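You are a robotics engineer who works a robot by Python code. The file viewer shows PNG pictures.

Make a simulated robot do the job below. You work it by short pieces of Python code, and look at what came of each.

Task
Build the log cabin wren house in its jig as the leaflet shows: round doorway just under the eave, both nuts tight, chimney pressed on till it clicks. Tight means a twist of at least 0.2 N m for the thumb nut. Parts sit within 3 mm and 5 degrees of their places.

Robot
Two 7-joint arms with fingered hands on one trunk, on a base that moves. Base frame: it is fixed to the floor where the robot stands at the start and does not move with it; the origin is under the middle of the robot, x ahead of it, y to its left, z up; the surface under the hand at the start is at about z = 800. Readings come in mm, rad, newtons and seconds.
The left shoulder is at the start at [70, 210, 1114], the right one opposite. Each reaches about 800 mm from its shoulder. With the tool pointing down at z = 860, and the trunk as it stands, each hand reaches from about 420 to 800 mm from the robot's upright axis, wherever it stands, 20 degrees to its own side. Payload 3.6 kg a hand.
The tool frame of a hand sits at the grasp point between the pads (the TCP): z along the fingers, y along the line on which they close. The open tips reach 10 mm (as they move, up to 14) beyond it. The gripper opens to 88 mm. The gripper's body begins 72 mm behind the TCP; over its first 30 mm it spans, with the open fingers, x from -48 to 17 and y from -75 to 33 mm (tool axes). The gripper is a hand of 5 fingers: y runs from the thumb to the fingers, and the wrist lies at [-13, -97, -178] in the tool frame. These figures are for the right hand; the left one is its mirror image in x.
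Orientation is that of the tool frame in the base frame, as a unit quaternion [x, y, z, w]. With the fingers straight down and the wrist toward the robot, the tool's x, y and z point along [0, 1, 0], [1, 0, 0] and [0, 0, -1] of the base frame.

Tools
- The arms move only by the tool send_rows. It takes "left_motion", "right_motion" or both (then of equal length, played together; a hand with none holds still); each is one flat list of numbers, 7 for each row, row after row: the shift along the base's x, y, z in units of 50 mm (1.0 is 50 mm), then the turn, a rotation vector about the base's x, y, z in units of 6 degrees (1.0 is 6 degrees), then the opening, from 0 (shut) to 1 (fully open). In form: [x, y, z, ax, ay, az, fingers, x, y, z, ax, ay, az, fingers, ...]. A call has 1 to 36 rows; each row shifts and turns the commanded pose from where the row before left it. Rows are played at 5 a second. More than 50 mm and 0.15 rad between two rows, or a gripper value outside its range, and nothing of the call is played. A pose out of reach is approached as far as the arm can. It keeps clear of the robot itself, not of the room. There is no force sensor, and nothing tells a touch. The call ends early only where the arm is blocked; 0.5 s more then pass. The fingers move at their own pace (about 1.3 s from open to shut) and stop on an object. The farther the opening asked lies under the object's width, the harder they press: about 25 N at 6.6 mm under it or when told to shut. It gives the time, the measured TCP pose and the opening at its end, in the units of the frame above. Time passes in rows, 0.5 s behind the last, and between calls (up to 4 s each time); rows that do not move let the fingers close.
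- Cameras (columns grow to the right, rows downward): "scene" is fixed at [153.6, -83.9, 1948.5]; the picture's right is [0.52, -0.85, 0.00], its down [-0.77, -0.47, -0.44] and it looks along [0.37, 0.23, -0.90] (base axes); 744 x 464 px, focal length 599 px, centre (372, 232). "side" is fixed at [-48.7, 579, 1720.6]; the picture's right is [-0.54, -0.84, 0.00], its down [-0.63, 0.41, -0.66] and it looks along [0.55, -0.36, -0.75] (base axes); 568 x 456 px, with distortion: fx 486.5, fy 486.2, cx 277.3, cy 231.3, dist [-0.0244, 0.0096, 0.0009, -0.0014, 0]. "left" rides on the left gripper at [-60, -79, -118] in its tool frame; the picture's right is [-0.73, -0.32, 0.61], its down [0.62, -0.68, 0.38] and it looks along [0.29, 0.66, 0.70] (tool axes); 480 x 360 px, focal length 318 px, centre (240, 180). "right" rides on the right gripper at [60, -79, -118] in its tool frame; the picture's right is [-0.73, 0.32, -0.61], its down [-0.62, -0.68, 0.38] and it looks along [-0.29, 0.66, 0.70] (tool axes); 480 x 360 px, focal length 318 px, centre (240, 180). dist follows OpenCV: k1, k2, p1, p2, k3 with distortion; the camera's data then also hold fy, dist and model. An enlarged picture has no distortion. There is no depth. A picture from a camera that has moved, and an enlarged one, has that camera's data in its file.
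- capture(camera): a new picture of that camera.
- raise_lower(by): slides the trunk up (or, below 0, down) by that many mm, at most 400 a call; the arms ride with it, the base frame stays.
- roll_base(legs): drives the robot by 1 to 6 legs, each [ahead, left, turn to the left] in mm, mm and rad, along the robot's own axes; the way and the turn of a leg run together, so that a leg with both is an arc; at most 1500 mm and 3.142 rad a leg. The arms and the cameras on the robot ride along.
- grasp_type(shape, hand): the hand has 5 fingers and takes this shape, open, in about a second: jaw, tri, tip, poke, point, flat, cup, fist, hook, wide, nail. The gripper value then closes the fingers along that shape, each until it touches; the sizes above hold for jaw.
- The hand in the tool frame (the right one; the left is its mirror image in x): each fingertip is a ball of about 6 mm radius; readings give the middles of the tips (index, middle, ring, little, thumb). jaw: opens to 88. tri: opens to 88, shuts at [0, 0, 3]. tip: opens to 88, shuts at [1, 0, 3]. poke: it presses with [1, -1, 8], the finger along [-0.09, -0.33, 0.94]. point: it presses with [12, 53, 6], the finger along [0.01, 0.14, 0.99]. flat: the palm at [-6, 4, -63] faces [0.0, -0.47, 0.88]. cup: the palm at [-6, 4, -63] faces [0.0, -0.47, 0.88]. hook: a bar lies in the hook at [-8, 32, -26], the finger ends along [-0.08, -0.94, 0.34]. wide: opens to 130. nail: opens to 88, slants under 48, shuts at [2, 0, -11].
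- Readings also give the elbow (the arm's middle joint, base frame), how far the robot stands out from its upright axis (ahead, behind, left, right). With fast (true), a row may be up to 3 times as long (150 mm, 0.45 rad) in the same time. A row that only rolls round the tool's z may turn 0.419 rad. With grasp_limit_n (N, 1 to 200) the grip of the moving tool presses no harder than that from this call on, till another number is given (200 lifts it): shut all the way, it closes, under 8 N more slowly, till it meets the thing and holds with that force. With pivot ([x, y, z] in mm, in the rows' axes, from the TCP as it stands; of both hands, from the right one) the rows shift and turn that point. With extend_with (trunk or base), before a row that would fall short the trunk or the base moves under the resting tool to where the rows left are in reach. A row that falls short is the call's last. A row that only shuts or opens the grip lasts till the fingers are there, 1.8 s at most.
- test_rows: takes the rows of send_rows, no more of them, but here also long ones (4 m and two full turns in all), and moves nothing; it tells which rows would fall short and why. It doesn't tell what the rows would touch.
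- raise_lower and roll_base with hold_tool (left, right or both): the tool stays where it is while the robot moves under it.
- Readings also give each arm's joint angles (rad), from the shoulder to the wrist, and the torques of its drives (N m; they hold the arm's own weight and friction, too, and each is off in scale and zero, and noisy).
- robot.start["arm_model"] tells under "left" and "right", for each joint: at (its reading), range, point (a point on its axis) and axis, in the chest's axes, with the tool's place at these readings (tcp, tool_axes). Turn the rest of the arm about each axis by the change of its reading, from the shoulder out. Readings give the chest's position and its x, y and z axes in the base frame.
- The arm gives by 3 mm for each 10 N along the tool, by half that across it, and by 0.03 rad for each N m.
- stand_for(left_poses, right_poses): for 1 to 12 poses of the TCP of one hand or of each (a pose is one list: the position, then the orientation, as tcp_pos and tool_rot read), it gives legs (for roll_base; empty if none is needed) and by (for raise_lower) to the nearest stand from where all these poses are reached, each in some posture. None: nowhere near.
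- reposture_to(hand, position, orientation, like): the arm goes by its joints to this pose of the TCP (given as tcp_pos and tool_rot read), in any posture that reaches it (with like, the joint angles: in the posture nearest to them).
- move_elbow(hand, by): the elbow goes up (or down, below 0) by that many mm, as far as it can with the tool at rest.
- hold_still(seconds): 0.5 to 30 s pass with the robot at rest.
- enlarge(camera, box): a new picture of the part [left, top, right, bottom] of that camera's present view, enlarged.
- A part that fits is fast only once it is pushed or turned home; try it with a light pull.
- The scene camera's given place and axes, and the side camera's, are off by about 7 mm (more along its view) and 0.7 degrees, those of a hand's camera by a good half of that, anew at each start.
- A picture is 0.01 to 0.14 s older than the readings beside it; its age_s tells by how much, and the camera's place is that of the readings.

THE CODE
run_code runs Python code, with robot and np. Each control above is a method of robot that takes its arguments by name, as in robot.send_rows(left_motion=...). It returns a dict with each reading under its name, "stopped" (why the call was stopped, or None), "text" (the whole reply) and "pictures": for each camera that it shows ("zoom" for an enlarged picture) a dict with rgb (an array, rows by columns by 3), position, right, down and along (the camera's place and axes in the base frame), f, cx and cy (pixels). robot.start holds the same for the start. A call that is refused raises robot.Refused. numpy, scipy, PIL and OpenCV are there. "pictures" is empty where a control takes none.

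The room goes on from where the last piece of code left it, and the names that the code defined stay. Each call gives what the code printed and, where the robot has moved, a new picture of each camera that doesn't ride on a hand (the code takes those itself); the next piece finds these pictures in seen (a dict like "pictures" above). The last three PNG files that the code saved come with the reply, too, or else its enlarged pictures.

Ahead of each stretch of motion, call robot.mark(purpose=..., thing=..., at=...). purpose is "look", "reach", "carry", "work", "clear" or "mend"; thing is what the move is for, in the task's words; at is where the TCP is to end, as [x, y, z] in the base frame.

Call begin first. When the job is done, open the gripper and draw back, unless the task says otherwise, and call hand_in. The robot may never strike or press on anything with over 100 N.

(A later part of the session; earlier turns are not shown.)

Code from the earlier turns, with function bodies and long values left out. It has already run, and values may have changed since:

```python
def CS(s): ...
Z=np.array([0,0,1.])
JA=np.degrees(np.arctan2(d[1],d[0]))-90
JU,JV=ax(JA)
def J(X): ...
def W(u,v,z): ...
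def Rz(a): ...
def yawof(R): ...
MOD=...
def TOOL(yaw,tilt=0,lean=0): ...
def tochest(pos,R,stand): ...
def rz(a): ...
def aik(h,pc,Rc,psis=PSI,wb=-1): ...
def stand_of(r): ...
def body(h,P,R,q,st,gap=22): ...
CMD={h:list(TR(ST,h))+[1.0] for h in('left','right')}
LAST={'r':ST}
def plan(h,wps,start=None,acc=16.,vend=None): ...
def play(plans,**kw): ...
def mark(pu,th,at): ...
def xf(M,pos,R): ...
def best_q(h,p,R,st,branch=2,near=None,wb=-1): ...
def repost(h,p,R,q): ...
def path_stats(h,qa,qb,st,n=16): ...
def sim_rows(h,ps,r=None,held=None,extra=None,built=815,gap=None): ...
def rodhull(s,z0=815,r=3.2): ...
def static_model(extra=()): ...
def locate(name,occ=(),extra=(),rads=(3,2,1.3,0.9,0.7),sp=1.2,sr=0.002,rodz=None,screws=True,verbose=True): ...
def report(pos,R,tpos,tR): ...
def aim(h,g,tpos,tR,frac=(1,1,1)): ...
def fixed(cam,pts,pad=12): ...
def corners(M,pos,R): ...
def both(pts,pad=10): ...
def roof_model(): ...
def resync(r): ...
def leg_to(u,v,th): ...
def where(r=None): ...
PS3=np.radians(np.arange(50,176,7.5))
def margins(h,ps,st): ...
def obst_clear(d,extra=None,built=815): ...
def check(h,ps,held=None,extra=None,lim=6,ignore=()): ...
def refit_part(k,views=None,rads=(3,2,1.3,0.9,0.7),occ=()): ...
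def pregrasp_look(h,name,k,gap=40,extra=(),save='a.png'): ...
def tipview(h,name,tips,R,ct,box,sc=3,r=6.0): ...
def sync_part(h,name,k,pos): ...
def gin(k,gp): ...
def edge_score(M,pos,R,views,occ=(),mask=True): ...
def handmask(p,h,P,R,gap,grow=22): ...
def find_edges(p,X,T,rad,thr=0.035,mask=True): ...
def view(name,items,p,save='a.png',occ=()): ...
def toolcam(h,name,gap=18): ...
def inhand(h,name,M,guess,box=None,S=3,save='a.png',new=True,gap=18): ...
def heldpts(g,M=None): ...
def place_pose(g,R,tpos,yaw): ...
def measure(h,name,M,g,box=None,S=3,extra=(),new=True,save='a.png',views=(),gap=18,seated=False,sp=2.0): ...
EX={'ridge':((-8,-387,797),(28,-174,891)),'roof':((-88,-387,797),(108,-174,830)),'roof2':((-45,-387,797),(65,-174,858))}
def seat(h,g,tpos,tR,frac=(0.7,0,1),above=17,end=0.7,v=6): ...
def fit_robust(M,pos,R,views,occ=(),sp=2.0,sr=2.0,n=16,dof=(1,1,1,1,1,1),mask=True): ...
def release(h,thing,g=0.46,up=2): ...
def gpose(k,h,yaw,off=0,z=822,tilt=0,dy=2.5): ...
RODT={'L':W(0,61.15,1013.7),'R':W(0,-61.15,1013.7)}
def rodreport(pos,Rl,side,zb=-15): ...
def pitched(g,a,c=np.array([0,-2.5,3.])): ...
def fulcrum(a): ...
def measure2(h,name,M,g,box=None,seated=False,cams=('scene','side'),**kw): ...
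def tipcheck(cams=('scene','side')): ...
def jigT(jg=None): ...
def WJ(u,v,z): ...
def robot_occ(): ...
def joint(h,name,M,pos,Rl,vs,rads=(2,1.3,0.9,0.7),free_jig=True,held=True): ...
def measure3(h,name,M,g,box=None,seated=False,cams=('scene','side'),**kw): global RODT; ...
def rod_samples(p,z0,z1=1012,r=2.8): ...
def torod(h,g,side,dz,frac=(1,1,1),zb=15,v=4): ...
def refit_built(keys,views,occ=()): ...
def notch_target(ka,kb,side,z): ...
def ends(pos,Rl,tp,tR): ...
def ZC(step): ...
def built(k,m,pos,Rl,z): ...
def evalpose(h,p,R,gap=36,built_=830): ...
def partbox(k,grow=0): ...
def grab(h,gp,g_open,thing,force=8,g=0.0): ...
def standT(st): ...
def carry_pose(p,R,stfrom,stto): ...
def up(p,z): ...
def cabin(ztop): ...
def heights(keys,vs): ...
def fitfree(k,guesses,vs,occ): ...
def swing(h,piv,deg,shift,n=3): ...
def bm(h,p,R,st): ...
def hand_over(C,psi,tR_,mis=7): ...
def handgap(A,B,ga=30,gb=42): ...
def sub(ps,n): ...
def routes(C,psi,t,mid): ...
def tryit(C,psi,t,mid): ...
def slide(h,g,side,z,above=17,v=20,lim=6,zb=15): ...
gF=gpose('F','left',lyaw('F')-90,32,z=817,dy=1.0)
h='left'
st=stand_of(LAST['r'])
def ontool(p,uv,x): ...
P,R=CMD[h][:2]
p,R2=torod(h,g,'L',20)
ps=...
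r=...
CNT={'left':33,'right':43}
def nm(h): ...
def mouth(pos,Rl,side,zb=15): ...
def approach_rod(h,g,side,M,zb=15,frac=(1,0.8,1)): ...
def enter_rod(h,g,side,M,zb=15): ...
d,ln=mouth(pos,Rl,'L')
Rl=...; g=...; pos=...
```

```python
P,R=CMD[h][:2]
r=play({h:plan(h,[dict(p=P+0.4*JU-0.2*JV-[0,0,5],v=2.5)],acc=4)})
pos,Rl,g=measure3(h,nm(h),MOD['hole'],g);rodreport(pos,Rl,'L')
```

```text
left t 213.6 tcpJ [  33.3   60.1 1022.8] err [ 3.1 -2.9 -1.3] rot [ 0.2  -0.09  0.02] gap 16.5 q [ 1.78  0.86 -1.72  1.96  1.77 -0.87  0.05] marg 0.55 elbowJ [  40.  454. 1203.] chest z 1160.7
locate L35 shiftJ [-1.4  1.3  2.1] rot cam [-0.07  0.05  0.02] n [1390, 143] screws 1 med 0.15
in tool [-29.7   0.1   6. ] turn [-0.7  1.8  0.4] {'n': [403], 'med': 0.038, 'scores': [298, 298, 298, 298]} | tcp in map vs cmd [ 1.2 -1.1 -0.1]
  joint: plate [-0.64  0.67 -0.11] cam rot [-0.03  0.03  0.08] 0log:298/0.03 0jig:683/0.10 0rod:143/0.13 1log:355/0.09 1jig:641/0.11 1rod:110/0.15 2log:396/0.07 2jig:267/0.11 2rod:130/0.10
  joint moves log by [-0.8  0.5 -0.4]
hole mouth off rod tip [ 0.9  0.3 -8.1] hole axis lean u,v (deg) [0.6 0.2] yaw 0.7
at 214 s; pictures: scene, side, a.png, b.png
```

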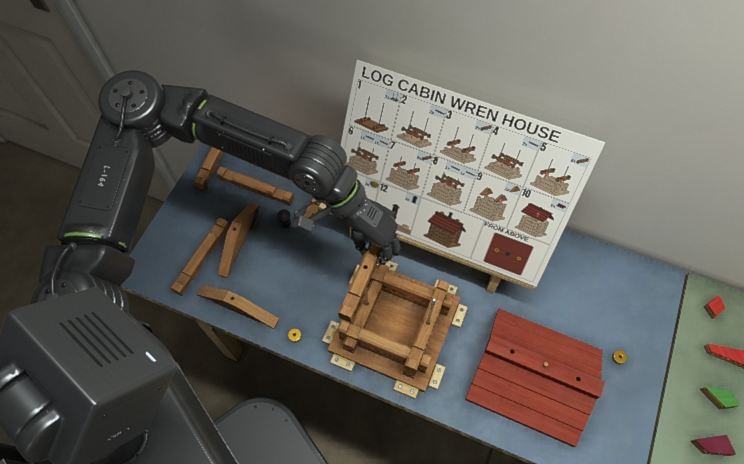

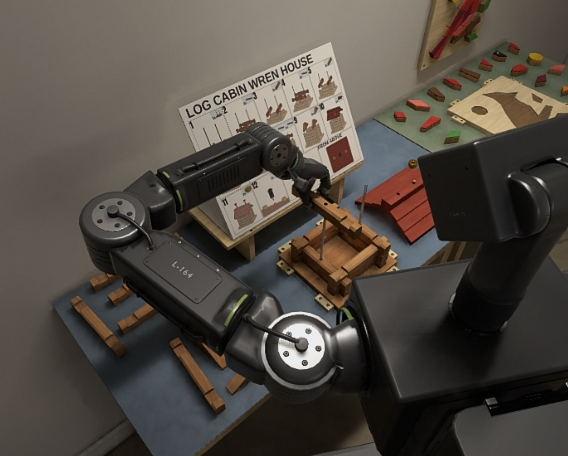

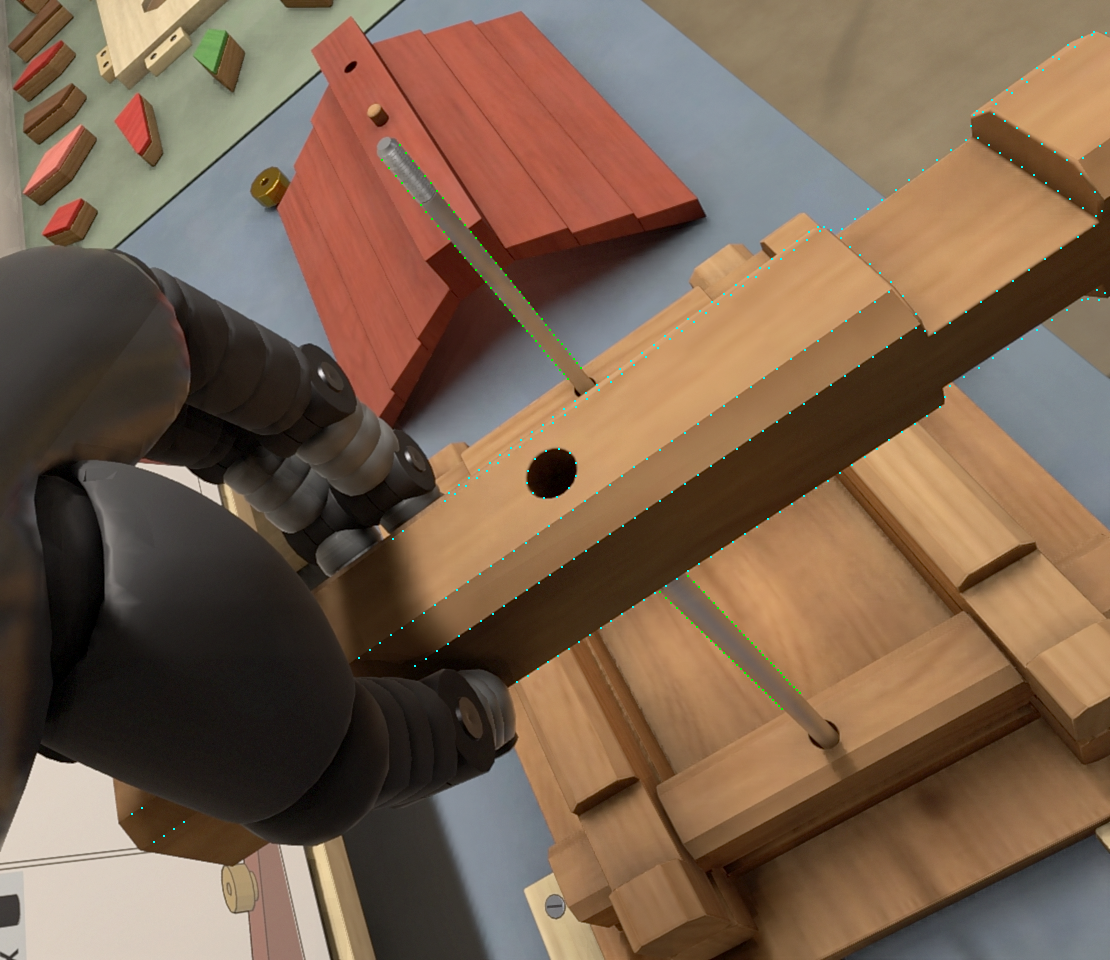

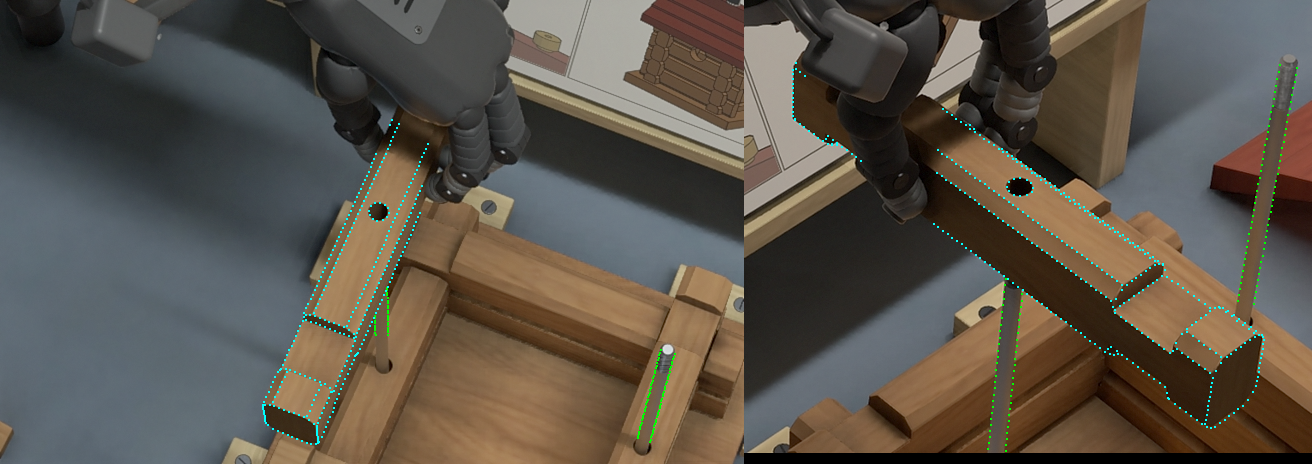

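```python
r=slide(h,g,'L',ZC(5))
if r:
    n_=nm(h);pos,Rl,g=measure3(h,n_,MOD['hole'],g,seated=True)
    rodreport(pos,Rl,'L')
    refit_built(['K','M','L'],[CS(n_)]+cabin(895),occ=xf(MOD['hole'],pos,Rl)['H'])
    tp,tR=notch_target('K','M',JV,ZC(5));print(J(tp),yawof(tR)-JA,J(RODT['L']))
    ends(pos,Rl,tp,tR)
```

```text
{'rodL': (14, 'palm')} 0.54
left t 216.3 tcpJ [ 33.3  59.6 893.3] err [ 3.5 -2.5 -1.7] rot [0.06 0.31 0.11] gap 16.5 q [ 1.54  0.83 -1.85  1.91  1.52 -0.63  0.04] marg 0.60 elbowJ [  46.  441. 1151.] chest z 1165.1
locate L36 shiftJ [-2.6  0.8  2.6] rot cam [-0.24  0.09 -0.08] n [1423, 85] screws 0 med 0.12
in tool [-30.    0.2   6.8] turn [-0.1  1.8 -0.1] {'n': [391], 'med': 0.035, 'scores': [286, 286, 286, 286]} | tcp in map vs cmd [ 0.8 -0.3  0.3]
  joint: plate [-0.69  0.67 -0.12] cam rot [-0.14  0.12 -0.  ] 0log:292/0.04 0jig:713/0.08 0rod:84/0.07 1log:337/0.09 1jig:677/0.11 1rod:150/0.14 2log:351/0.06 2jig:582/0.08 2rod:73/0.09
  joint moves log by [-0.8  0.5 -0.4]
hole mouth off rod tip [   0.3    0.7 -138.1] hole axis lean u,v (deg) [-1.1 -0. ] yaw -0.2
   K lies at [ 61.3  -0.6 859.4] yaw 0.18 {'n': [105, 453, 406], 'med': 0.163}
   M lies at [-60.6  -1.1 859.4] yaw 0.13 {'n': [370, 595, 471], 'med': 0.152}
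   L lies at [  0.2 -61.6 874.4] yaw 0.11 {'n': [343, 715, 672], 'med': 0.193}
[ -0.38   60.918 874.4  ] 0.13112556561540067 [  -0.555   61.822 1013.7  ]
   notch ends | J[61. 61.]: along -0.0 across 1.3 up 17.4 | J[-61.  61.]: along 0.0 across 2.0 up 15.0 | roll 0.0
at 216 s; pictures: scene, side, a.png, b.png
```

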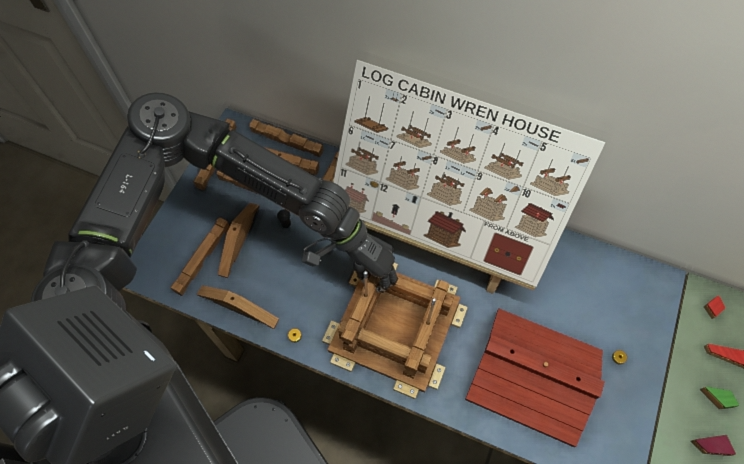

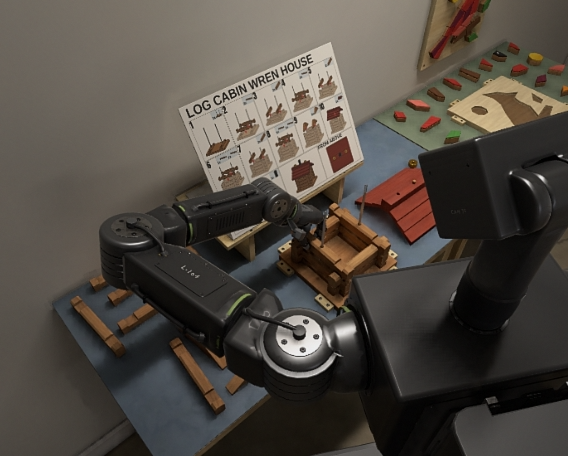

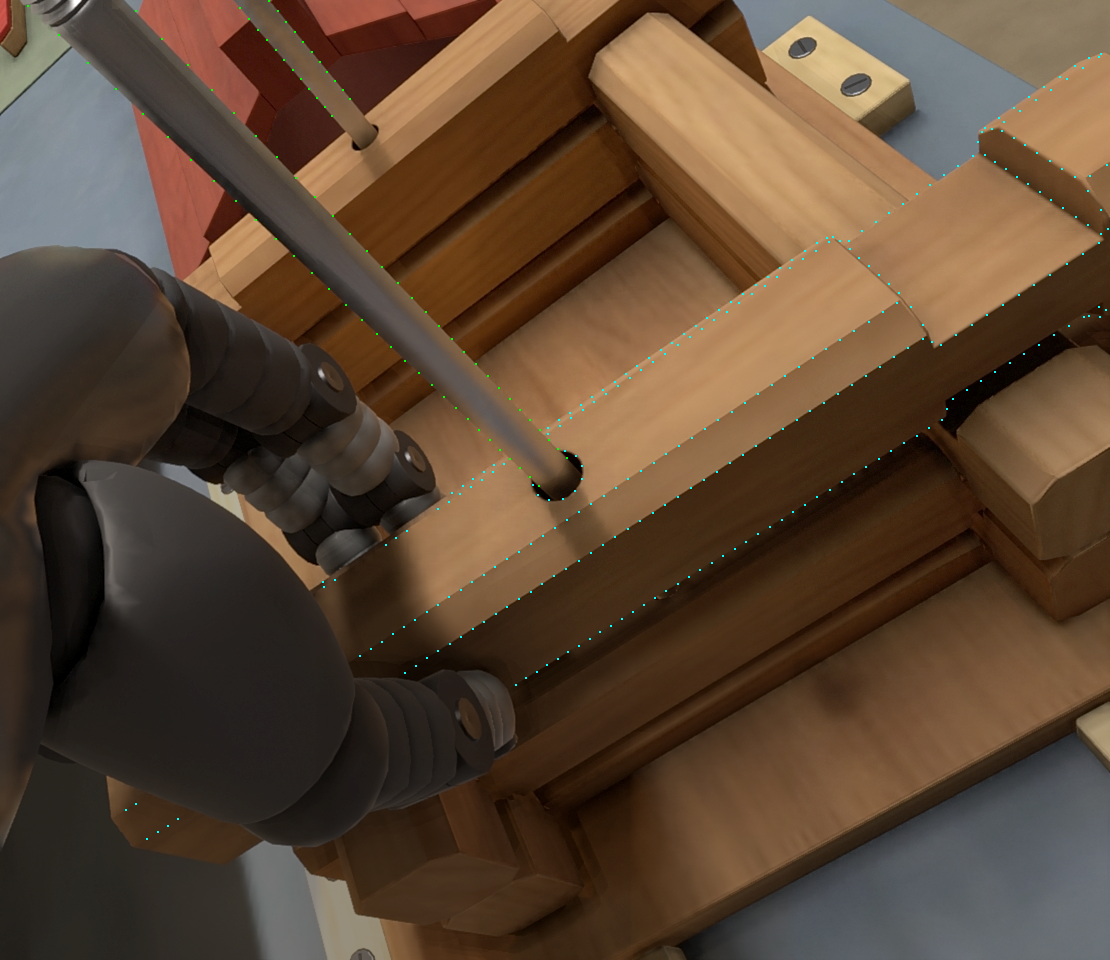

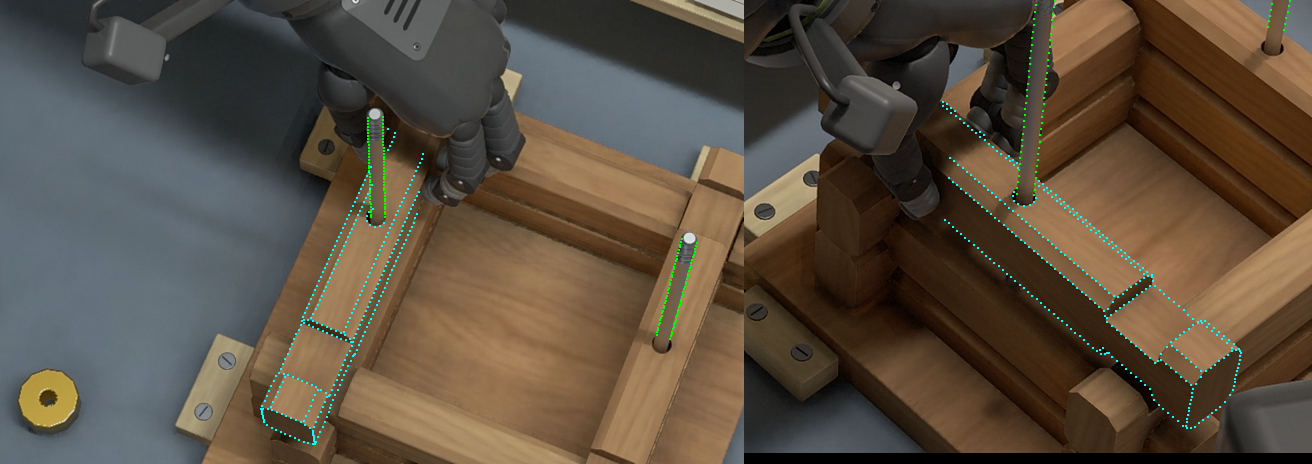

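```python
def trim(h,g,M,upto,bias=0*Z,frac=(0.5,0.5,0.7),gain=1.0,cams=('scene','side')):
    P=CMD[h][0];p,R=aim(h,g,tp+[0,0,upto]+bias,tR,frac=frac)
    p0,_=aim(h,g,P+CMD[h][1]@g[0],tR,frac=frac);p[:2]=p0[:2]+gain*(p[:2]-p0[:2])
    print((Rz(JA).T@(p-P)).round(1));dz=P[2]-p[2]
    play({h:plan(h,([dict(p=p+[0,0,dz/2],R=R,v=3.5)] if dz>3 else [])+[dict(p=p,R=R,v=3.5)],acc=4)})
    pos,Rl,g=measure3(h,nm(h),M,g,seated=True,cams=cams);ends(pos,Rl,tp,tR);return pos,Rl,g
def sink(h,g,M,dz=7.5,piv=None,deg=0,shift=0*Z,cams=('scene','side')):
    P,R,gg=CMD[h];ps=swing(h,P if piv is None else piv,deg,shift,n=1) if (deg or np.any(shift)) else []
    p,R,_=ps[-1] if ps else CMD[h]
    play({h:ps+plan(h,[dict(p=p-[0,0,dz],v=3)],start=[p,R,gg],acc=4)})
    pos,Rl,g=measure3(h,nm(h),M,g,seated=True,cams=cams);ends(pos,Rl,tp,tR);return pos,Rl,g
pos,Rl,g=trim(h,g,MOD['hole'],10.8,bias=0.35*JV,gain=0.8)
```

```text
[ 0.2 -0.9 -5.7]
left t 217.2 tcpJ [ 33.2  58.5 887.9] err [ 2.9 -3.2 -1.6] rot [-0.05 -0.25 -0.1 ] gap 16.5 q [ 1.53  0.82 -1.85  1.9   1.52 -0.62  0.04] marg 0.62 elbowJ [  49.  439. 1149.] chest z 1165.1
locate L37 shiftJ [-1.3  1.4  2.7] rot cam [-0.18 -0.04 -0.04] n [1415, 82] screws 2 med 0.11
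in tool [-29.2   0.    6.6] turn [-0.1  0.7 -0. ] {'n': [394], 'med': 0.035, 'scores': [292, 292, 292, 292]} | tcp in map vs cmd [ 0.  -0.5 -0.8]
  joint: plate [-0.68  0.63 -0.13] cam rot [-0.17  0.04  0.03] 0log:292/0.04 0jig:691/0.07 0rod:80/0.07 1log:337/0.09 1jig:691/0.11 1rod:153/0.16 2log:347/0.07 2jig:598/0.12 2rod:73/0.09
  joint moves log by [-0.8  0.5 -0.1]
   notch ends | J[61. 61.]: along 0.7 across 0.5 up 11.5 | J[-61.  61.]: along 0.7 across 1.1 up 9.6 | roll 0.0
at 217 s; pictures: scene, side, a.png, b.png
```

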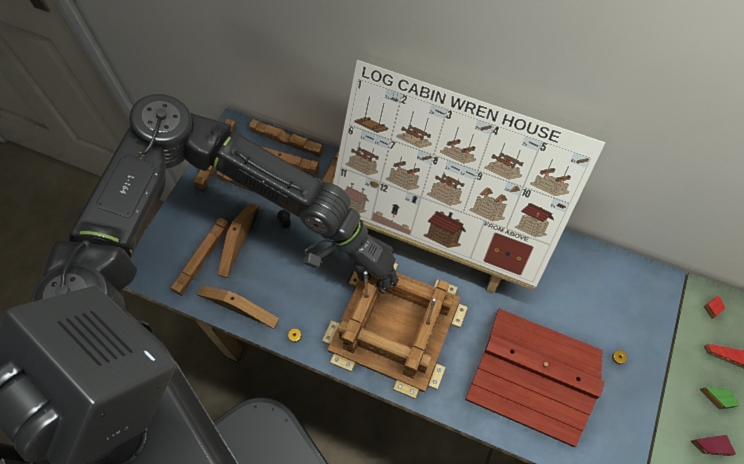

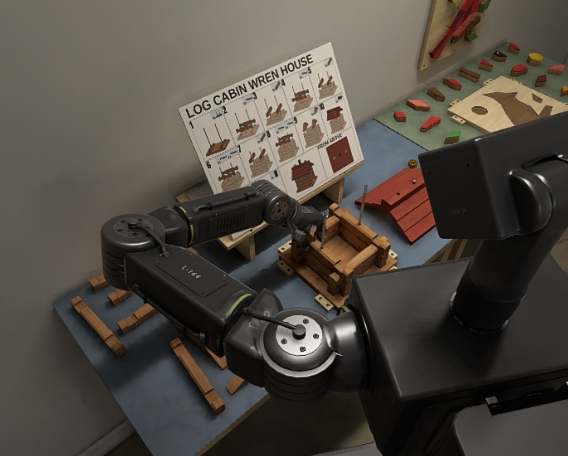

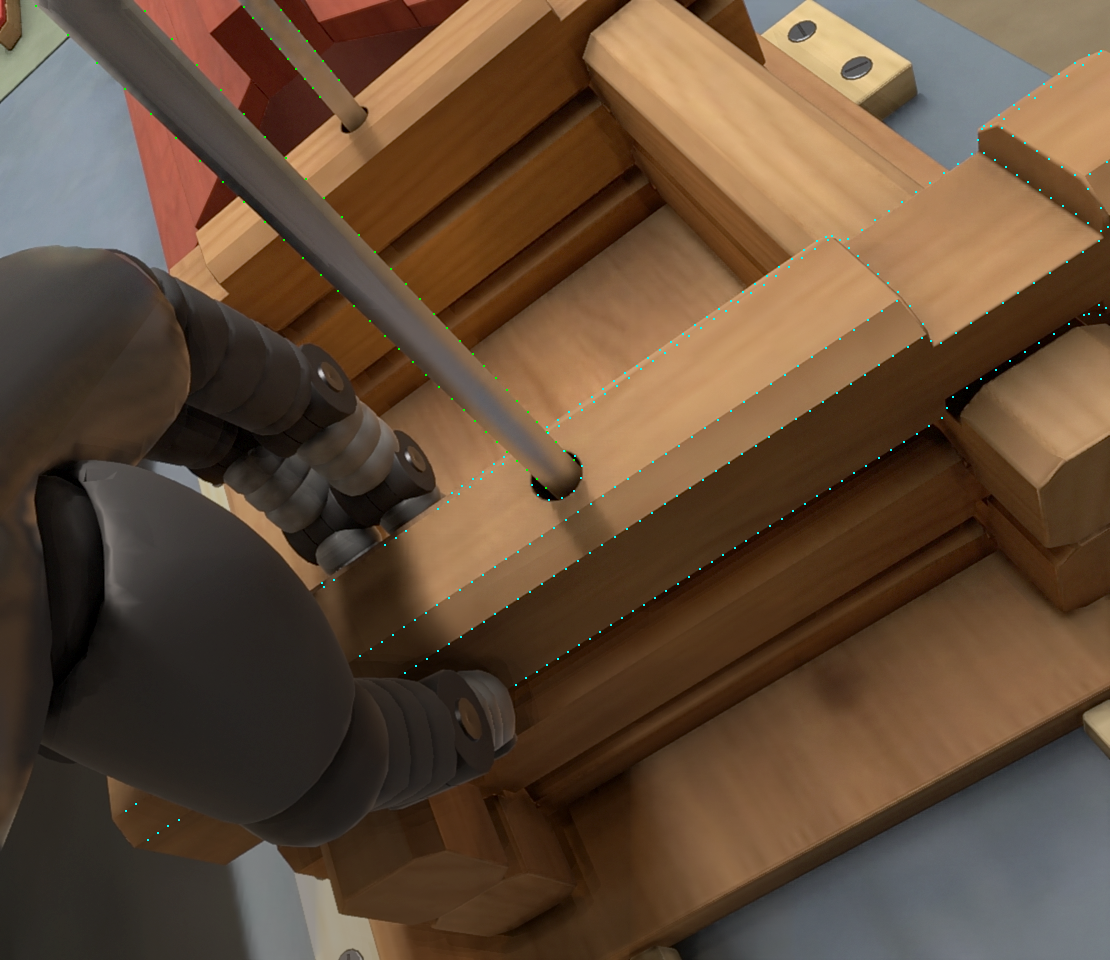

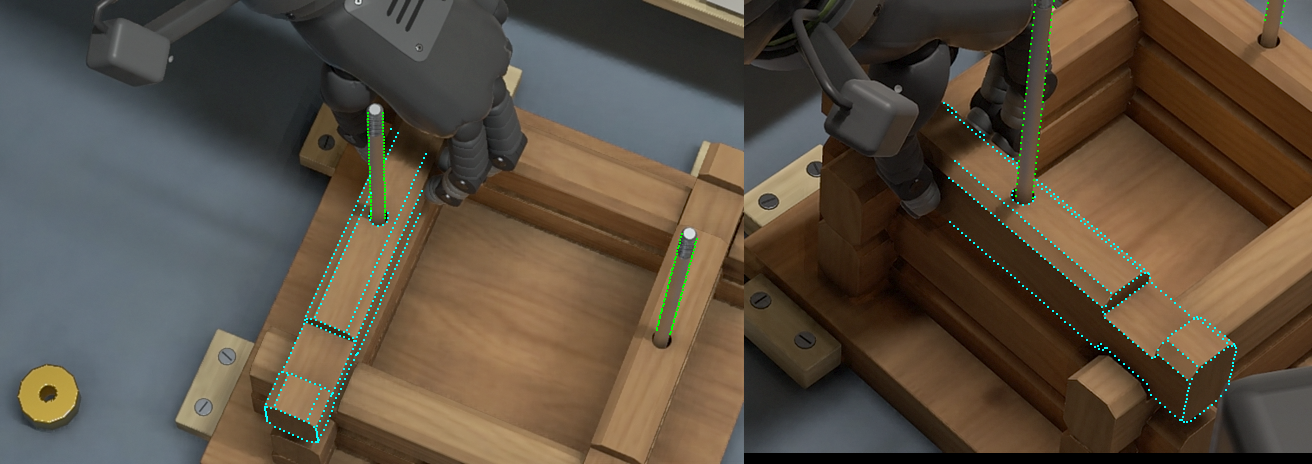

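```python
pos,Rl,g=sink(h,g,MOD['hole'],8.5,piv=W(61,61,880),deg=0.28,shift=-0.3*JV-0.5*JU)
```

```text
left t 218.4 tcpJ [ 31.7  57.7 882.3] err [ 2.2 -3.5  1.8] rot [-0.24  0.    0.08] gap 17.2 q [ 1.52  0.82 -1.85  1.89  1.51 -0.61  0.05] marg 0.63 elbowJ [  48.  438. 1146.] chest z 1164.2
locate L38 shiftJ [-2.8  0.8  1.5] rot cam [-0.21 -0.01 -0.14] n [1368, 79] screws 1 med 0.12
in tool [-29.5  -0.8   6.9] turn [-2.   2.1  1.2] {'n': [365], 'med': 0.024, 'scores': [265, 265, 265, 265]} | tcp in map vs cmd [ 0.3 -1.3  2.8]
  joint: plate [-0.71  0.69 -0.15] cam rot [-0.11  0.03 -0.04] 0log:272/0.04 0jig:684/0.07 0rod:78/0.08 1log:345/0.09 1jig:697/0.10 1rod:157/0.15 2log:338/0.06 2jig:557/0.09 2rod:65/0.07
  joint moves log by [-0.8  0.5 -0.4]
   notch ends | J[61. 61.]: along -0.2 across -0.9 up 7.5 | J[-61.  61.]: along -0.0 across 1.0 up 1.6 | roll -2.0
at 218 s; pictures: scene, side, a.png, b.png
```

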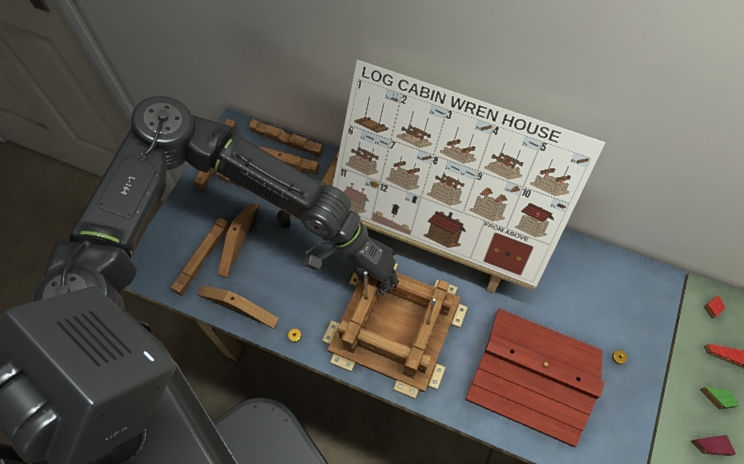

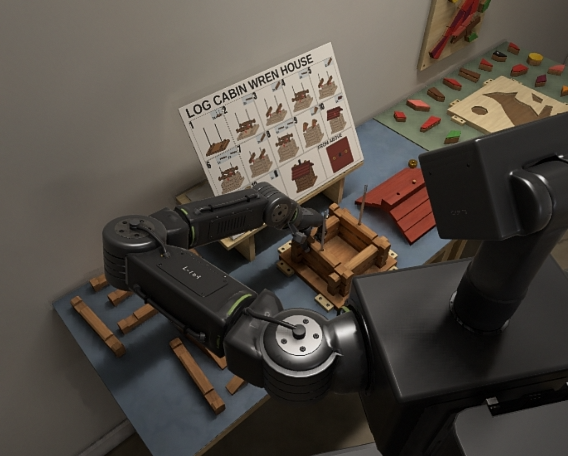

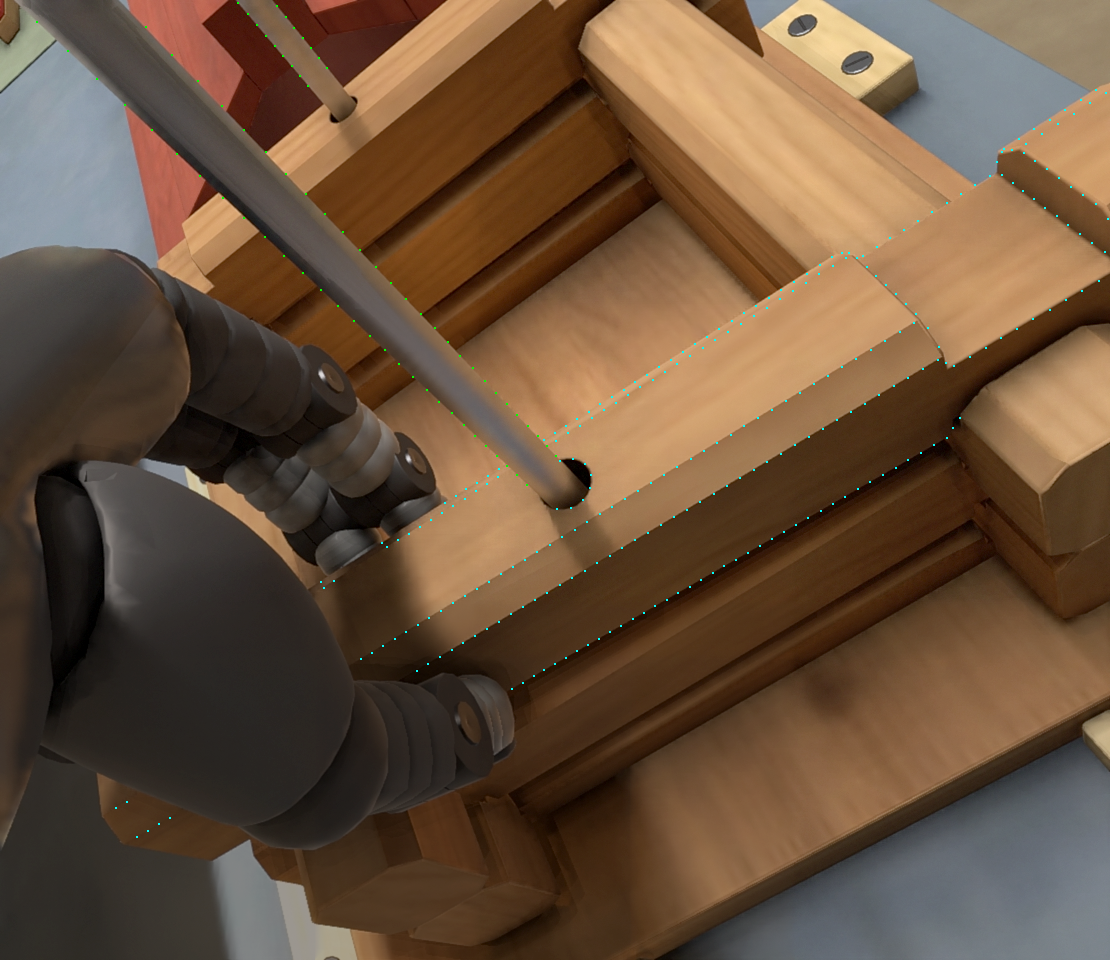

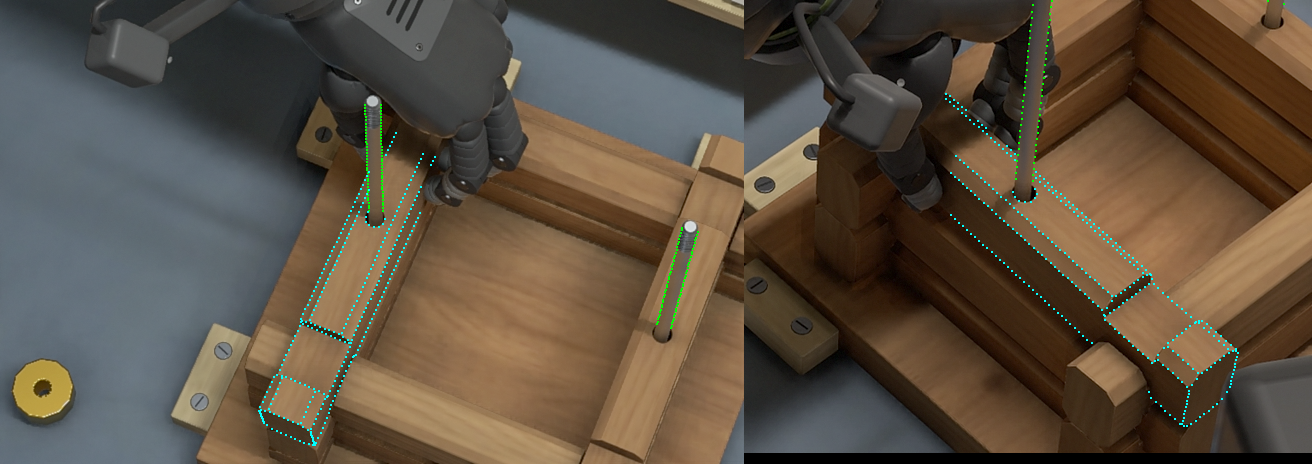

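```python
P,R=CMD[h][:2]
mark('work','drilled side log',P-[0,0,5])
CMD0=list(CMD[h]);ps=[(P+[0,0,3.5],R,0.0)]
CMD[h]=[P+[0,0,3.5],R,0.0];ps+=swing(h,W(-61,61,880),0.7,0.4*Z,n=2);CMD[h]=CMD0
r=play({h:ps})
pos,Rl,g=measure3(h,nm(h),MOD['hole'],g,seated=True);ends(pos,Rl,tp,tR)
```

```text
left t 219.4 tcpJ [ 31.2  59.  882.3] err [ 1.9 -2.8 -4.8] rot [ 0.02  0.11 -0.17] gap 16.8 q [ 1.52  0.82 -1.85  1.9   1.49 -0.61  0.07] marg 0.61 elbowJ [  48.  441. 1145.] chest z 1164.7
locate L39 shiftJ [-1.5  1.6  0.8] rot cam [-0.07  0.04 -0.07] n [1385, 76] screws 0 med 0.12
in tool [-29.5  -1.    7.5] turn [ 0.4  0.2 -0.4] {'n': [371], 'med': 0.026, 'scores': [271, 271, 271, 271]} | tcp in map vs cmd [ 1.1 -0.4 -3.6]
  joint: plate [-0.64  0.64 -0.14] cam rot [-0.03  0.14  0.04] 0log:272/0.04 0jig:684/0.08 0rod:76/0.08 1log:347/0.10 1jig:718/0.12 1rod:158/0.17 2log:345/0.06 2jig:570/0.11 2rod:77/0.10
  joint moves log by [-0.7  0.5 -0.1]
   notch ends | J[61. 61.]: along 0.2 across 1.0 up 7.3 | J[-61.  61.]: along 0.4 across 1.4 up 1.7 | roll -1.5
at 219 s; pictures: scene, side, a.png, b.png
```

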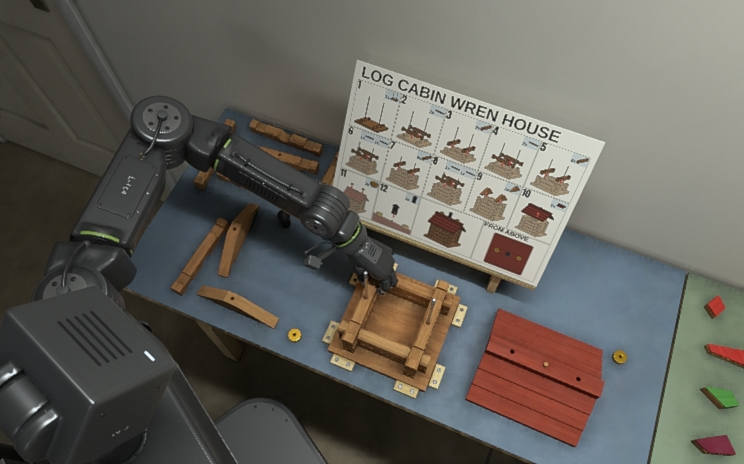

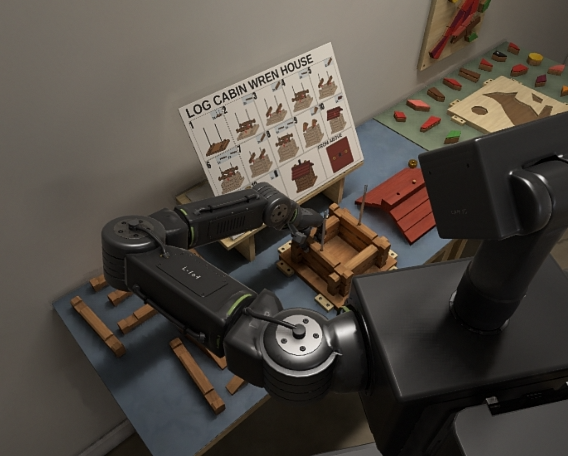

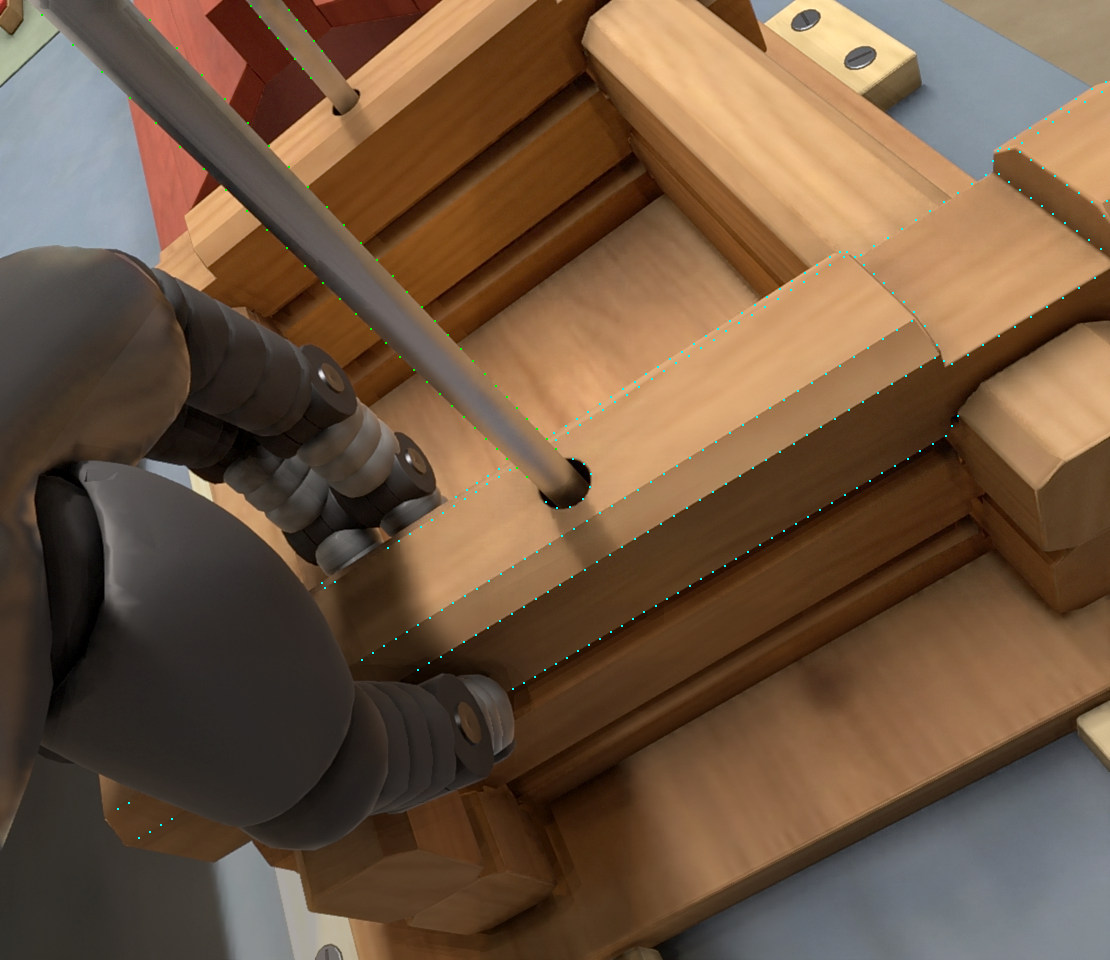

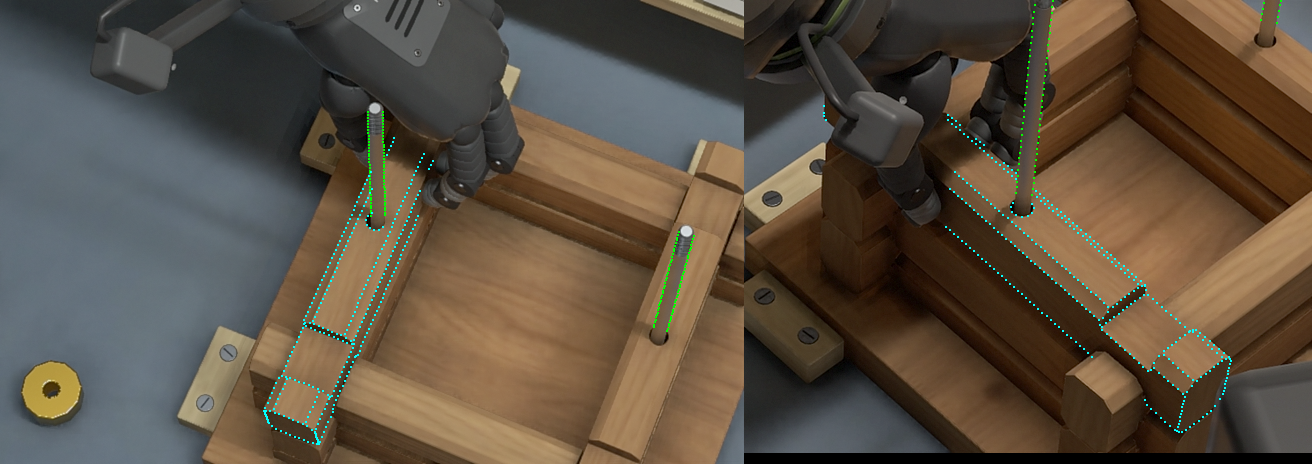

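```python
pos,Rl,g=sink(h,g,MOD['hole'],7.5,shift=-0.25*JV)
```

```text
left t 220.6 tcpJ [ 32.   58.6 876.7] err [ 1.8 -3.1  0.5] rot [ 0.02  0.11 -0.17] gap 16.6 q [ 1.51  0.82 -1.86  1.89  1.48 -0.6   0.07] marg 0.62 elbowJ [  49.  438. 1143.] chest z 1164.7
locate L40 shiftJ [-2.   0.9  0.9] rot cam [-0.06 -0.05 -0.01] n [1317, 72] screws 0 med 0.13
in tool [-30.1  -0.9   6.2] turn [ 0.1 -2.2 -0.5] {'n': [370], 'med': 0.025, 'scores': [276, 276, 276, 276]} | tcp in map vs cmd [ 0.2 -0.8  1.9]
  joint: plate [-0.73  0.66 -0.13] cam rot [-0.04  0.06  0.08] 0log:275/0.04 0jig:652/0.09 0rod:72/0.08 1log:345/0.08 1jig:711/0.15 1rod:160/0.16 2log:344/0.06 2jig:534/0.11 2rod:63/0.06
  joint moves log by [-0.8  0.5 -0.1]
   notch ends | J[61. 61.]: along -0.5 across 0.5 up 0.7 | J[-61.  61.]: along -0.5 across 0.6 up 0.6 | roll -1.4
at 221 s; pictures: scene, side, a.png, b.png
```

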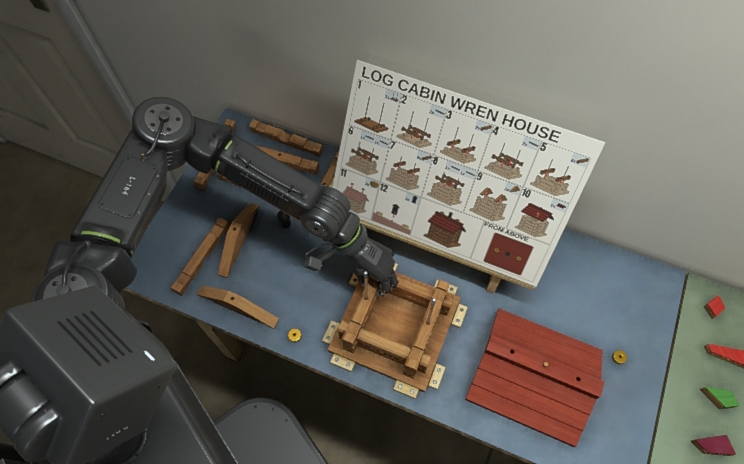

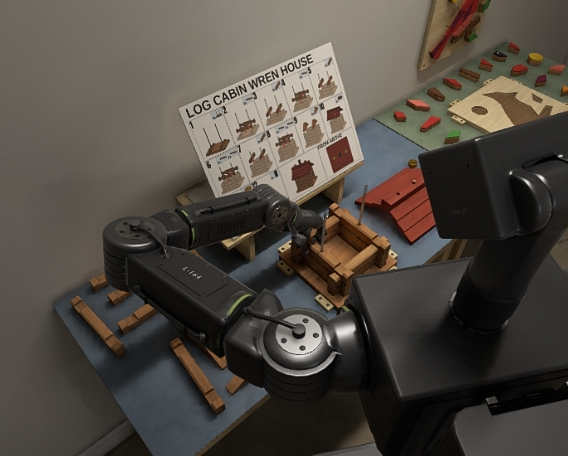

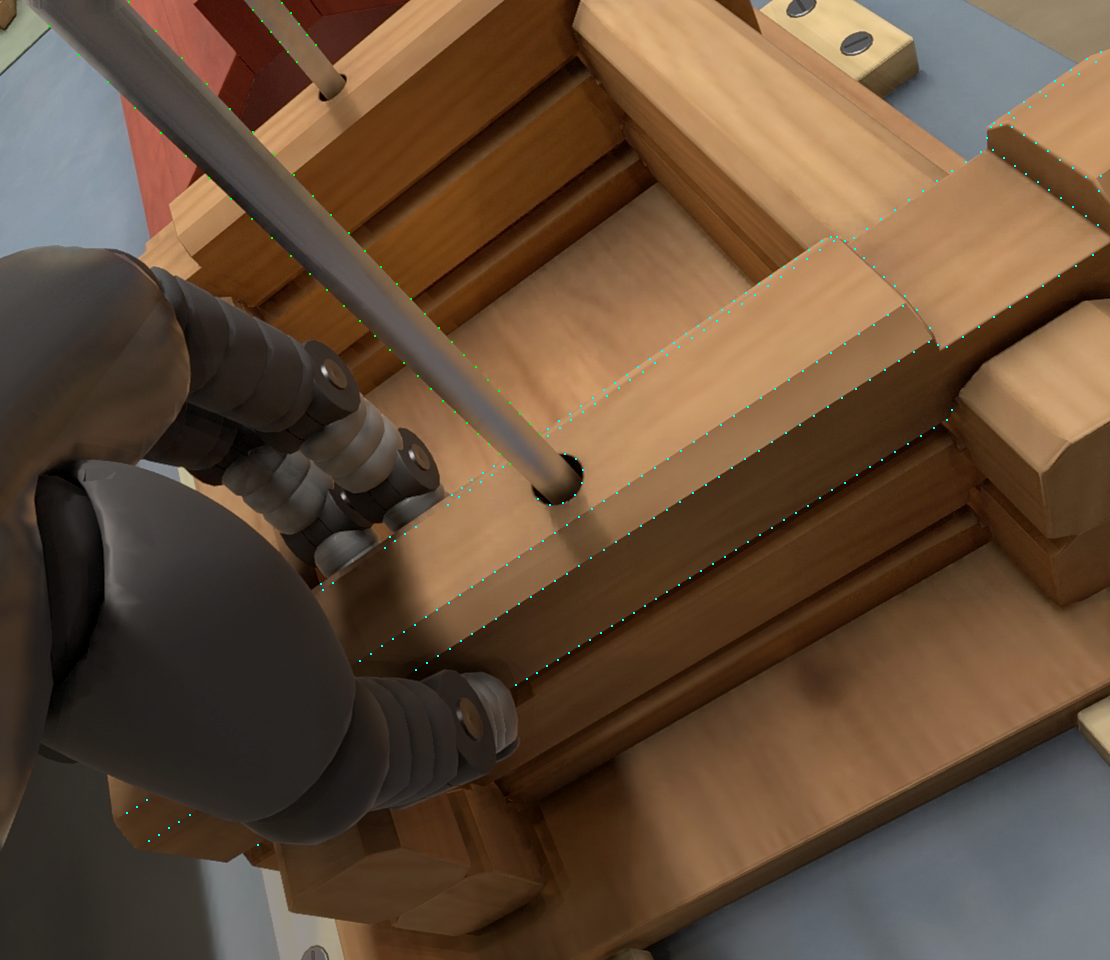

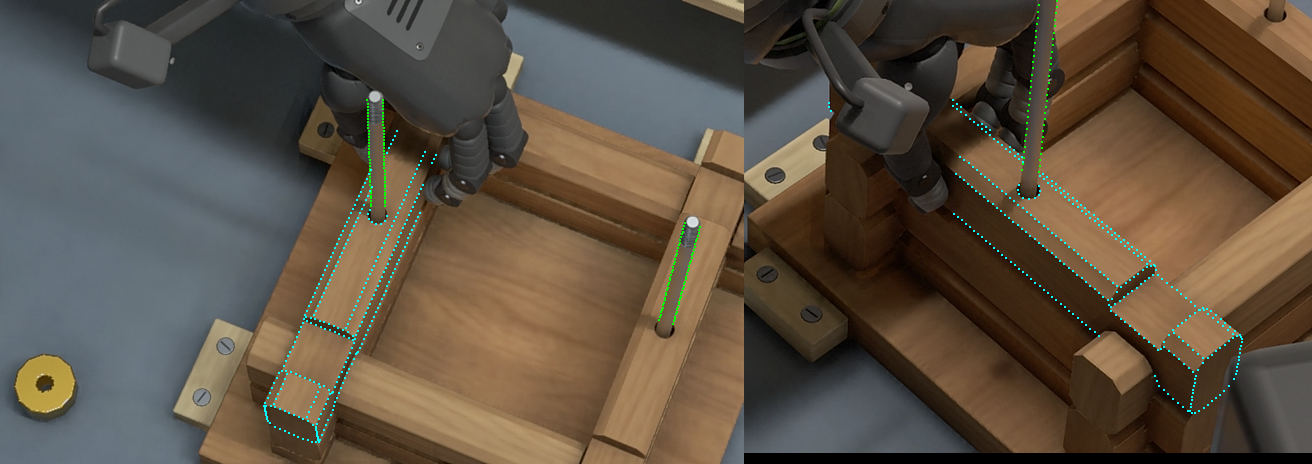

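```python
r=release(h,'drilled side log',g=0.44)
built('F','hole',pos,Rl,ZC(5))
st=stand_of(LAST['r'])
def scan(hh,u,z,offs,tilts,st,zs=(0,30,60,100,140)):
    for tilt in tilts:
        row=[]
        for off in offs:
            R=TOOL(0,tilt);worst=(99,'');mm=9
            for dz in zs:
                p=W(u,off,z+dz)-R@np.array([0,-2.5,4.5])
                ss=[s for s in aik(hh,*tochest(p,R,st),psis=PS3) if s[2][1]<1.7]
                if not ss: mm=-1;continue
                s=max(ss,key=lambda s:s[0]);mm=min(mm,s[0])
                c=obst_clear(body(hh,p,R,s[2],st,36),None);k=min(c,key=lambda k:c[k][0]);worst=min(worst,(c[k][0],k+'/'+c[k][1]))
            row.append('%d:%d %s m%.2f'%(off,*worst,mm))
        print('tilt',tilt,' | '.join(row))
print('back 6');scan('left',61,ZC(6),(-20,-10,0,10,20),(0,5,10,15,20),st)
print('front 6');scan('left',-61,ZC(6),(-32,0,32),(0,10,20),st)
print(np.unique(np.vstack(MOD['gable']['V'])[:,[0,2]].round(1),axis=0).T)
print(np.unique(np.vstack(MOD['dlow']['V'])[:,[0,2]].round(1),axis=0).T)
```

```text
left t 222.3 tcpJ [ 32.6  58.4 874.5] err [ 2.6 -3.  -4. ] rot [ 0.02  0.11 -0.17] gap 38.4 q [ 1.5   0.82 -1.86  1.89  1.48 -0.6   0.07] marg 0.63 elbowJ [  49.  436. 1143.] chest z 1164.7
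back 6
tilt 0 -20:10 rodR/brk m0.21 | -10:7 rodR/cam m0.22 | 0:5 rodR/cam m0.22 | 10:3 rodL/palm m0.21 | 20:-6 rodL/flange m0.20
tilt 5 -20:11 rodR/blk m0.18 | -10:11 rodL/blk m0.17 | 0:8 rodR/cam m0.16 | 10:2 rodL/flange m0.16 | 20:-8 rodL/flange m0.16
tilt 10 -20:16 rodR/blk m0.16 | -10:16 rodR/cam m0.16 | 0:12 rodL/flange m0.16 | 10:3 rodL/palm m0.16 | 20:-7 rodL/palm m0.15
tilt 15 -20:17 rodR/flange m0.10 | -10:21 rodR/cam m0.10 | 0:13 rodL/palm m0.09 | 10:3 rodL/palm m0.09 | 20:-7 rodL/palm m0.08
tilt 20 -20:19 rodR/flange m0.08 | -10:23 rodL/palm m0.08 | 0:13 rodL/palm m0.07 | 10:3 rodL/palm m0.07 | 20:-7 rodL/palm m0.06
front 6
tilt 0 -32:17 rodR/palm m0.18 | 0:17 rodL/palm m0.20 | 32:17 rodL/palm m0.20
tilt 10 -32:29 rodR/fing m0.05 | 0:30 rodL/palm m0.10 | 32:29 rodL/fing m0.12
tilt 20 -32:32 rodR/fing m-0.04 | 0:46 rodL/ring m-0.04 | 32:32 rodL/fing m-0.03
[[-88.  -88.  -73.8 -73.8 -72.8 -72.8 -49.2 -49.2 -48.2 -48.2 -13.   13.   48.2  48.2  49.2  49.2  72.8  72.8  73.8  73.8  88.   88. ]
 [-15.   -7.5  -7.2   1.  -15.    1.6 -15.   15.8  -7.2  16.4  37.5  37.5  -7.2  16.4 -15.   15.8 -15.    1.6  -7.2   1.  -15.   -7.5]]
[[-88.  -88.  -88.  -88.  -73.8 -73.8 -72.8 -72.8 -72.8 -72.8 -49.2 -49.2 -49.2 -49.2 -48.2 -48.2  48.2  48.2  49.2  49.2  49.2  49.2  72.8  72.8  72.8  72.8
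   73.8  73.8  88.   88.   88.   88. ]
 [-15.  -11.   11.   15.   -7.2   7.2 -15.  -11.   11.   15.  -15.  -11.   11.   15.   -7.2   7.2  -7.2   7.2 -15.  -11.   11.   15.  -15.  -11.   11.   15.
   -7.2   7.2 -15.  -11.   11.   15. ]]
at 222 s; pictures: scene, side
```

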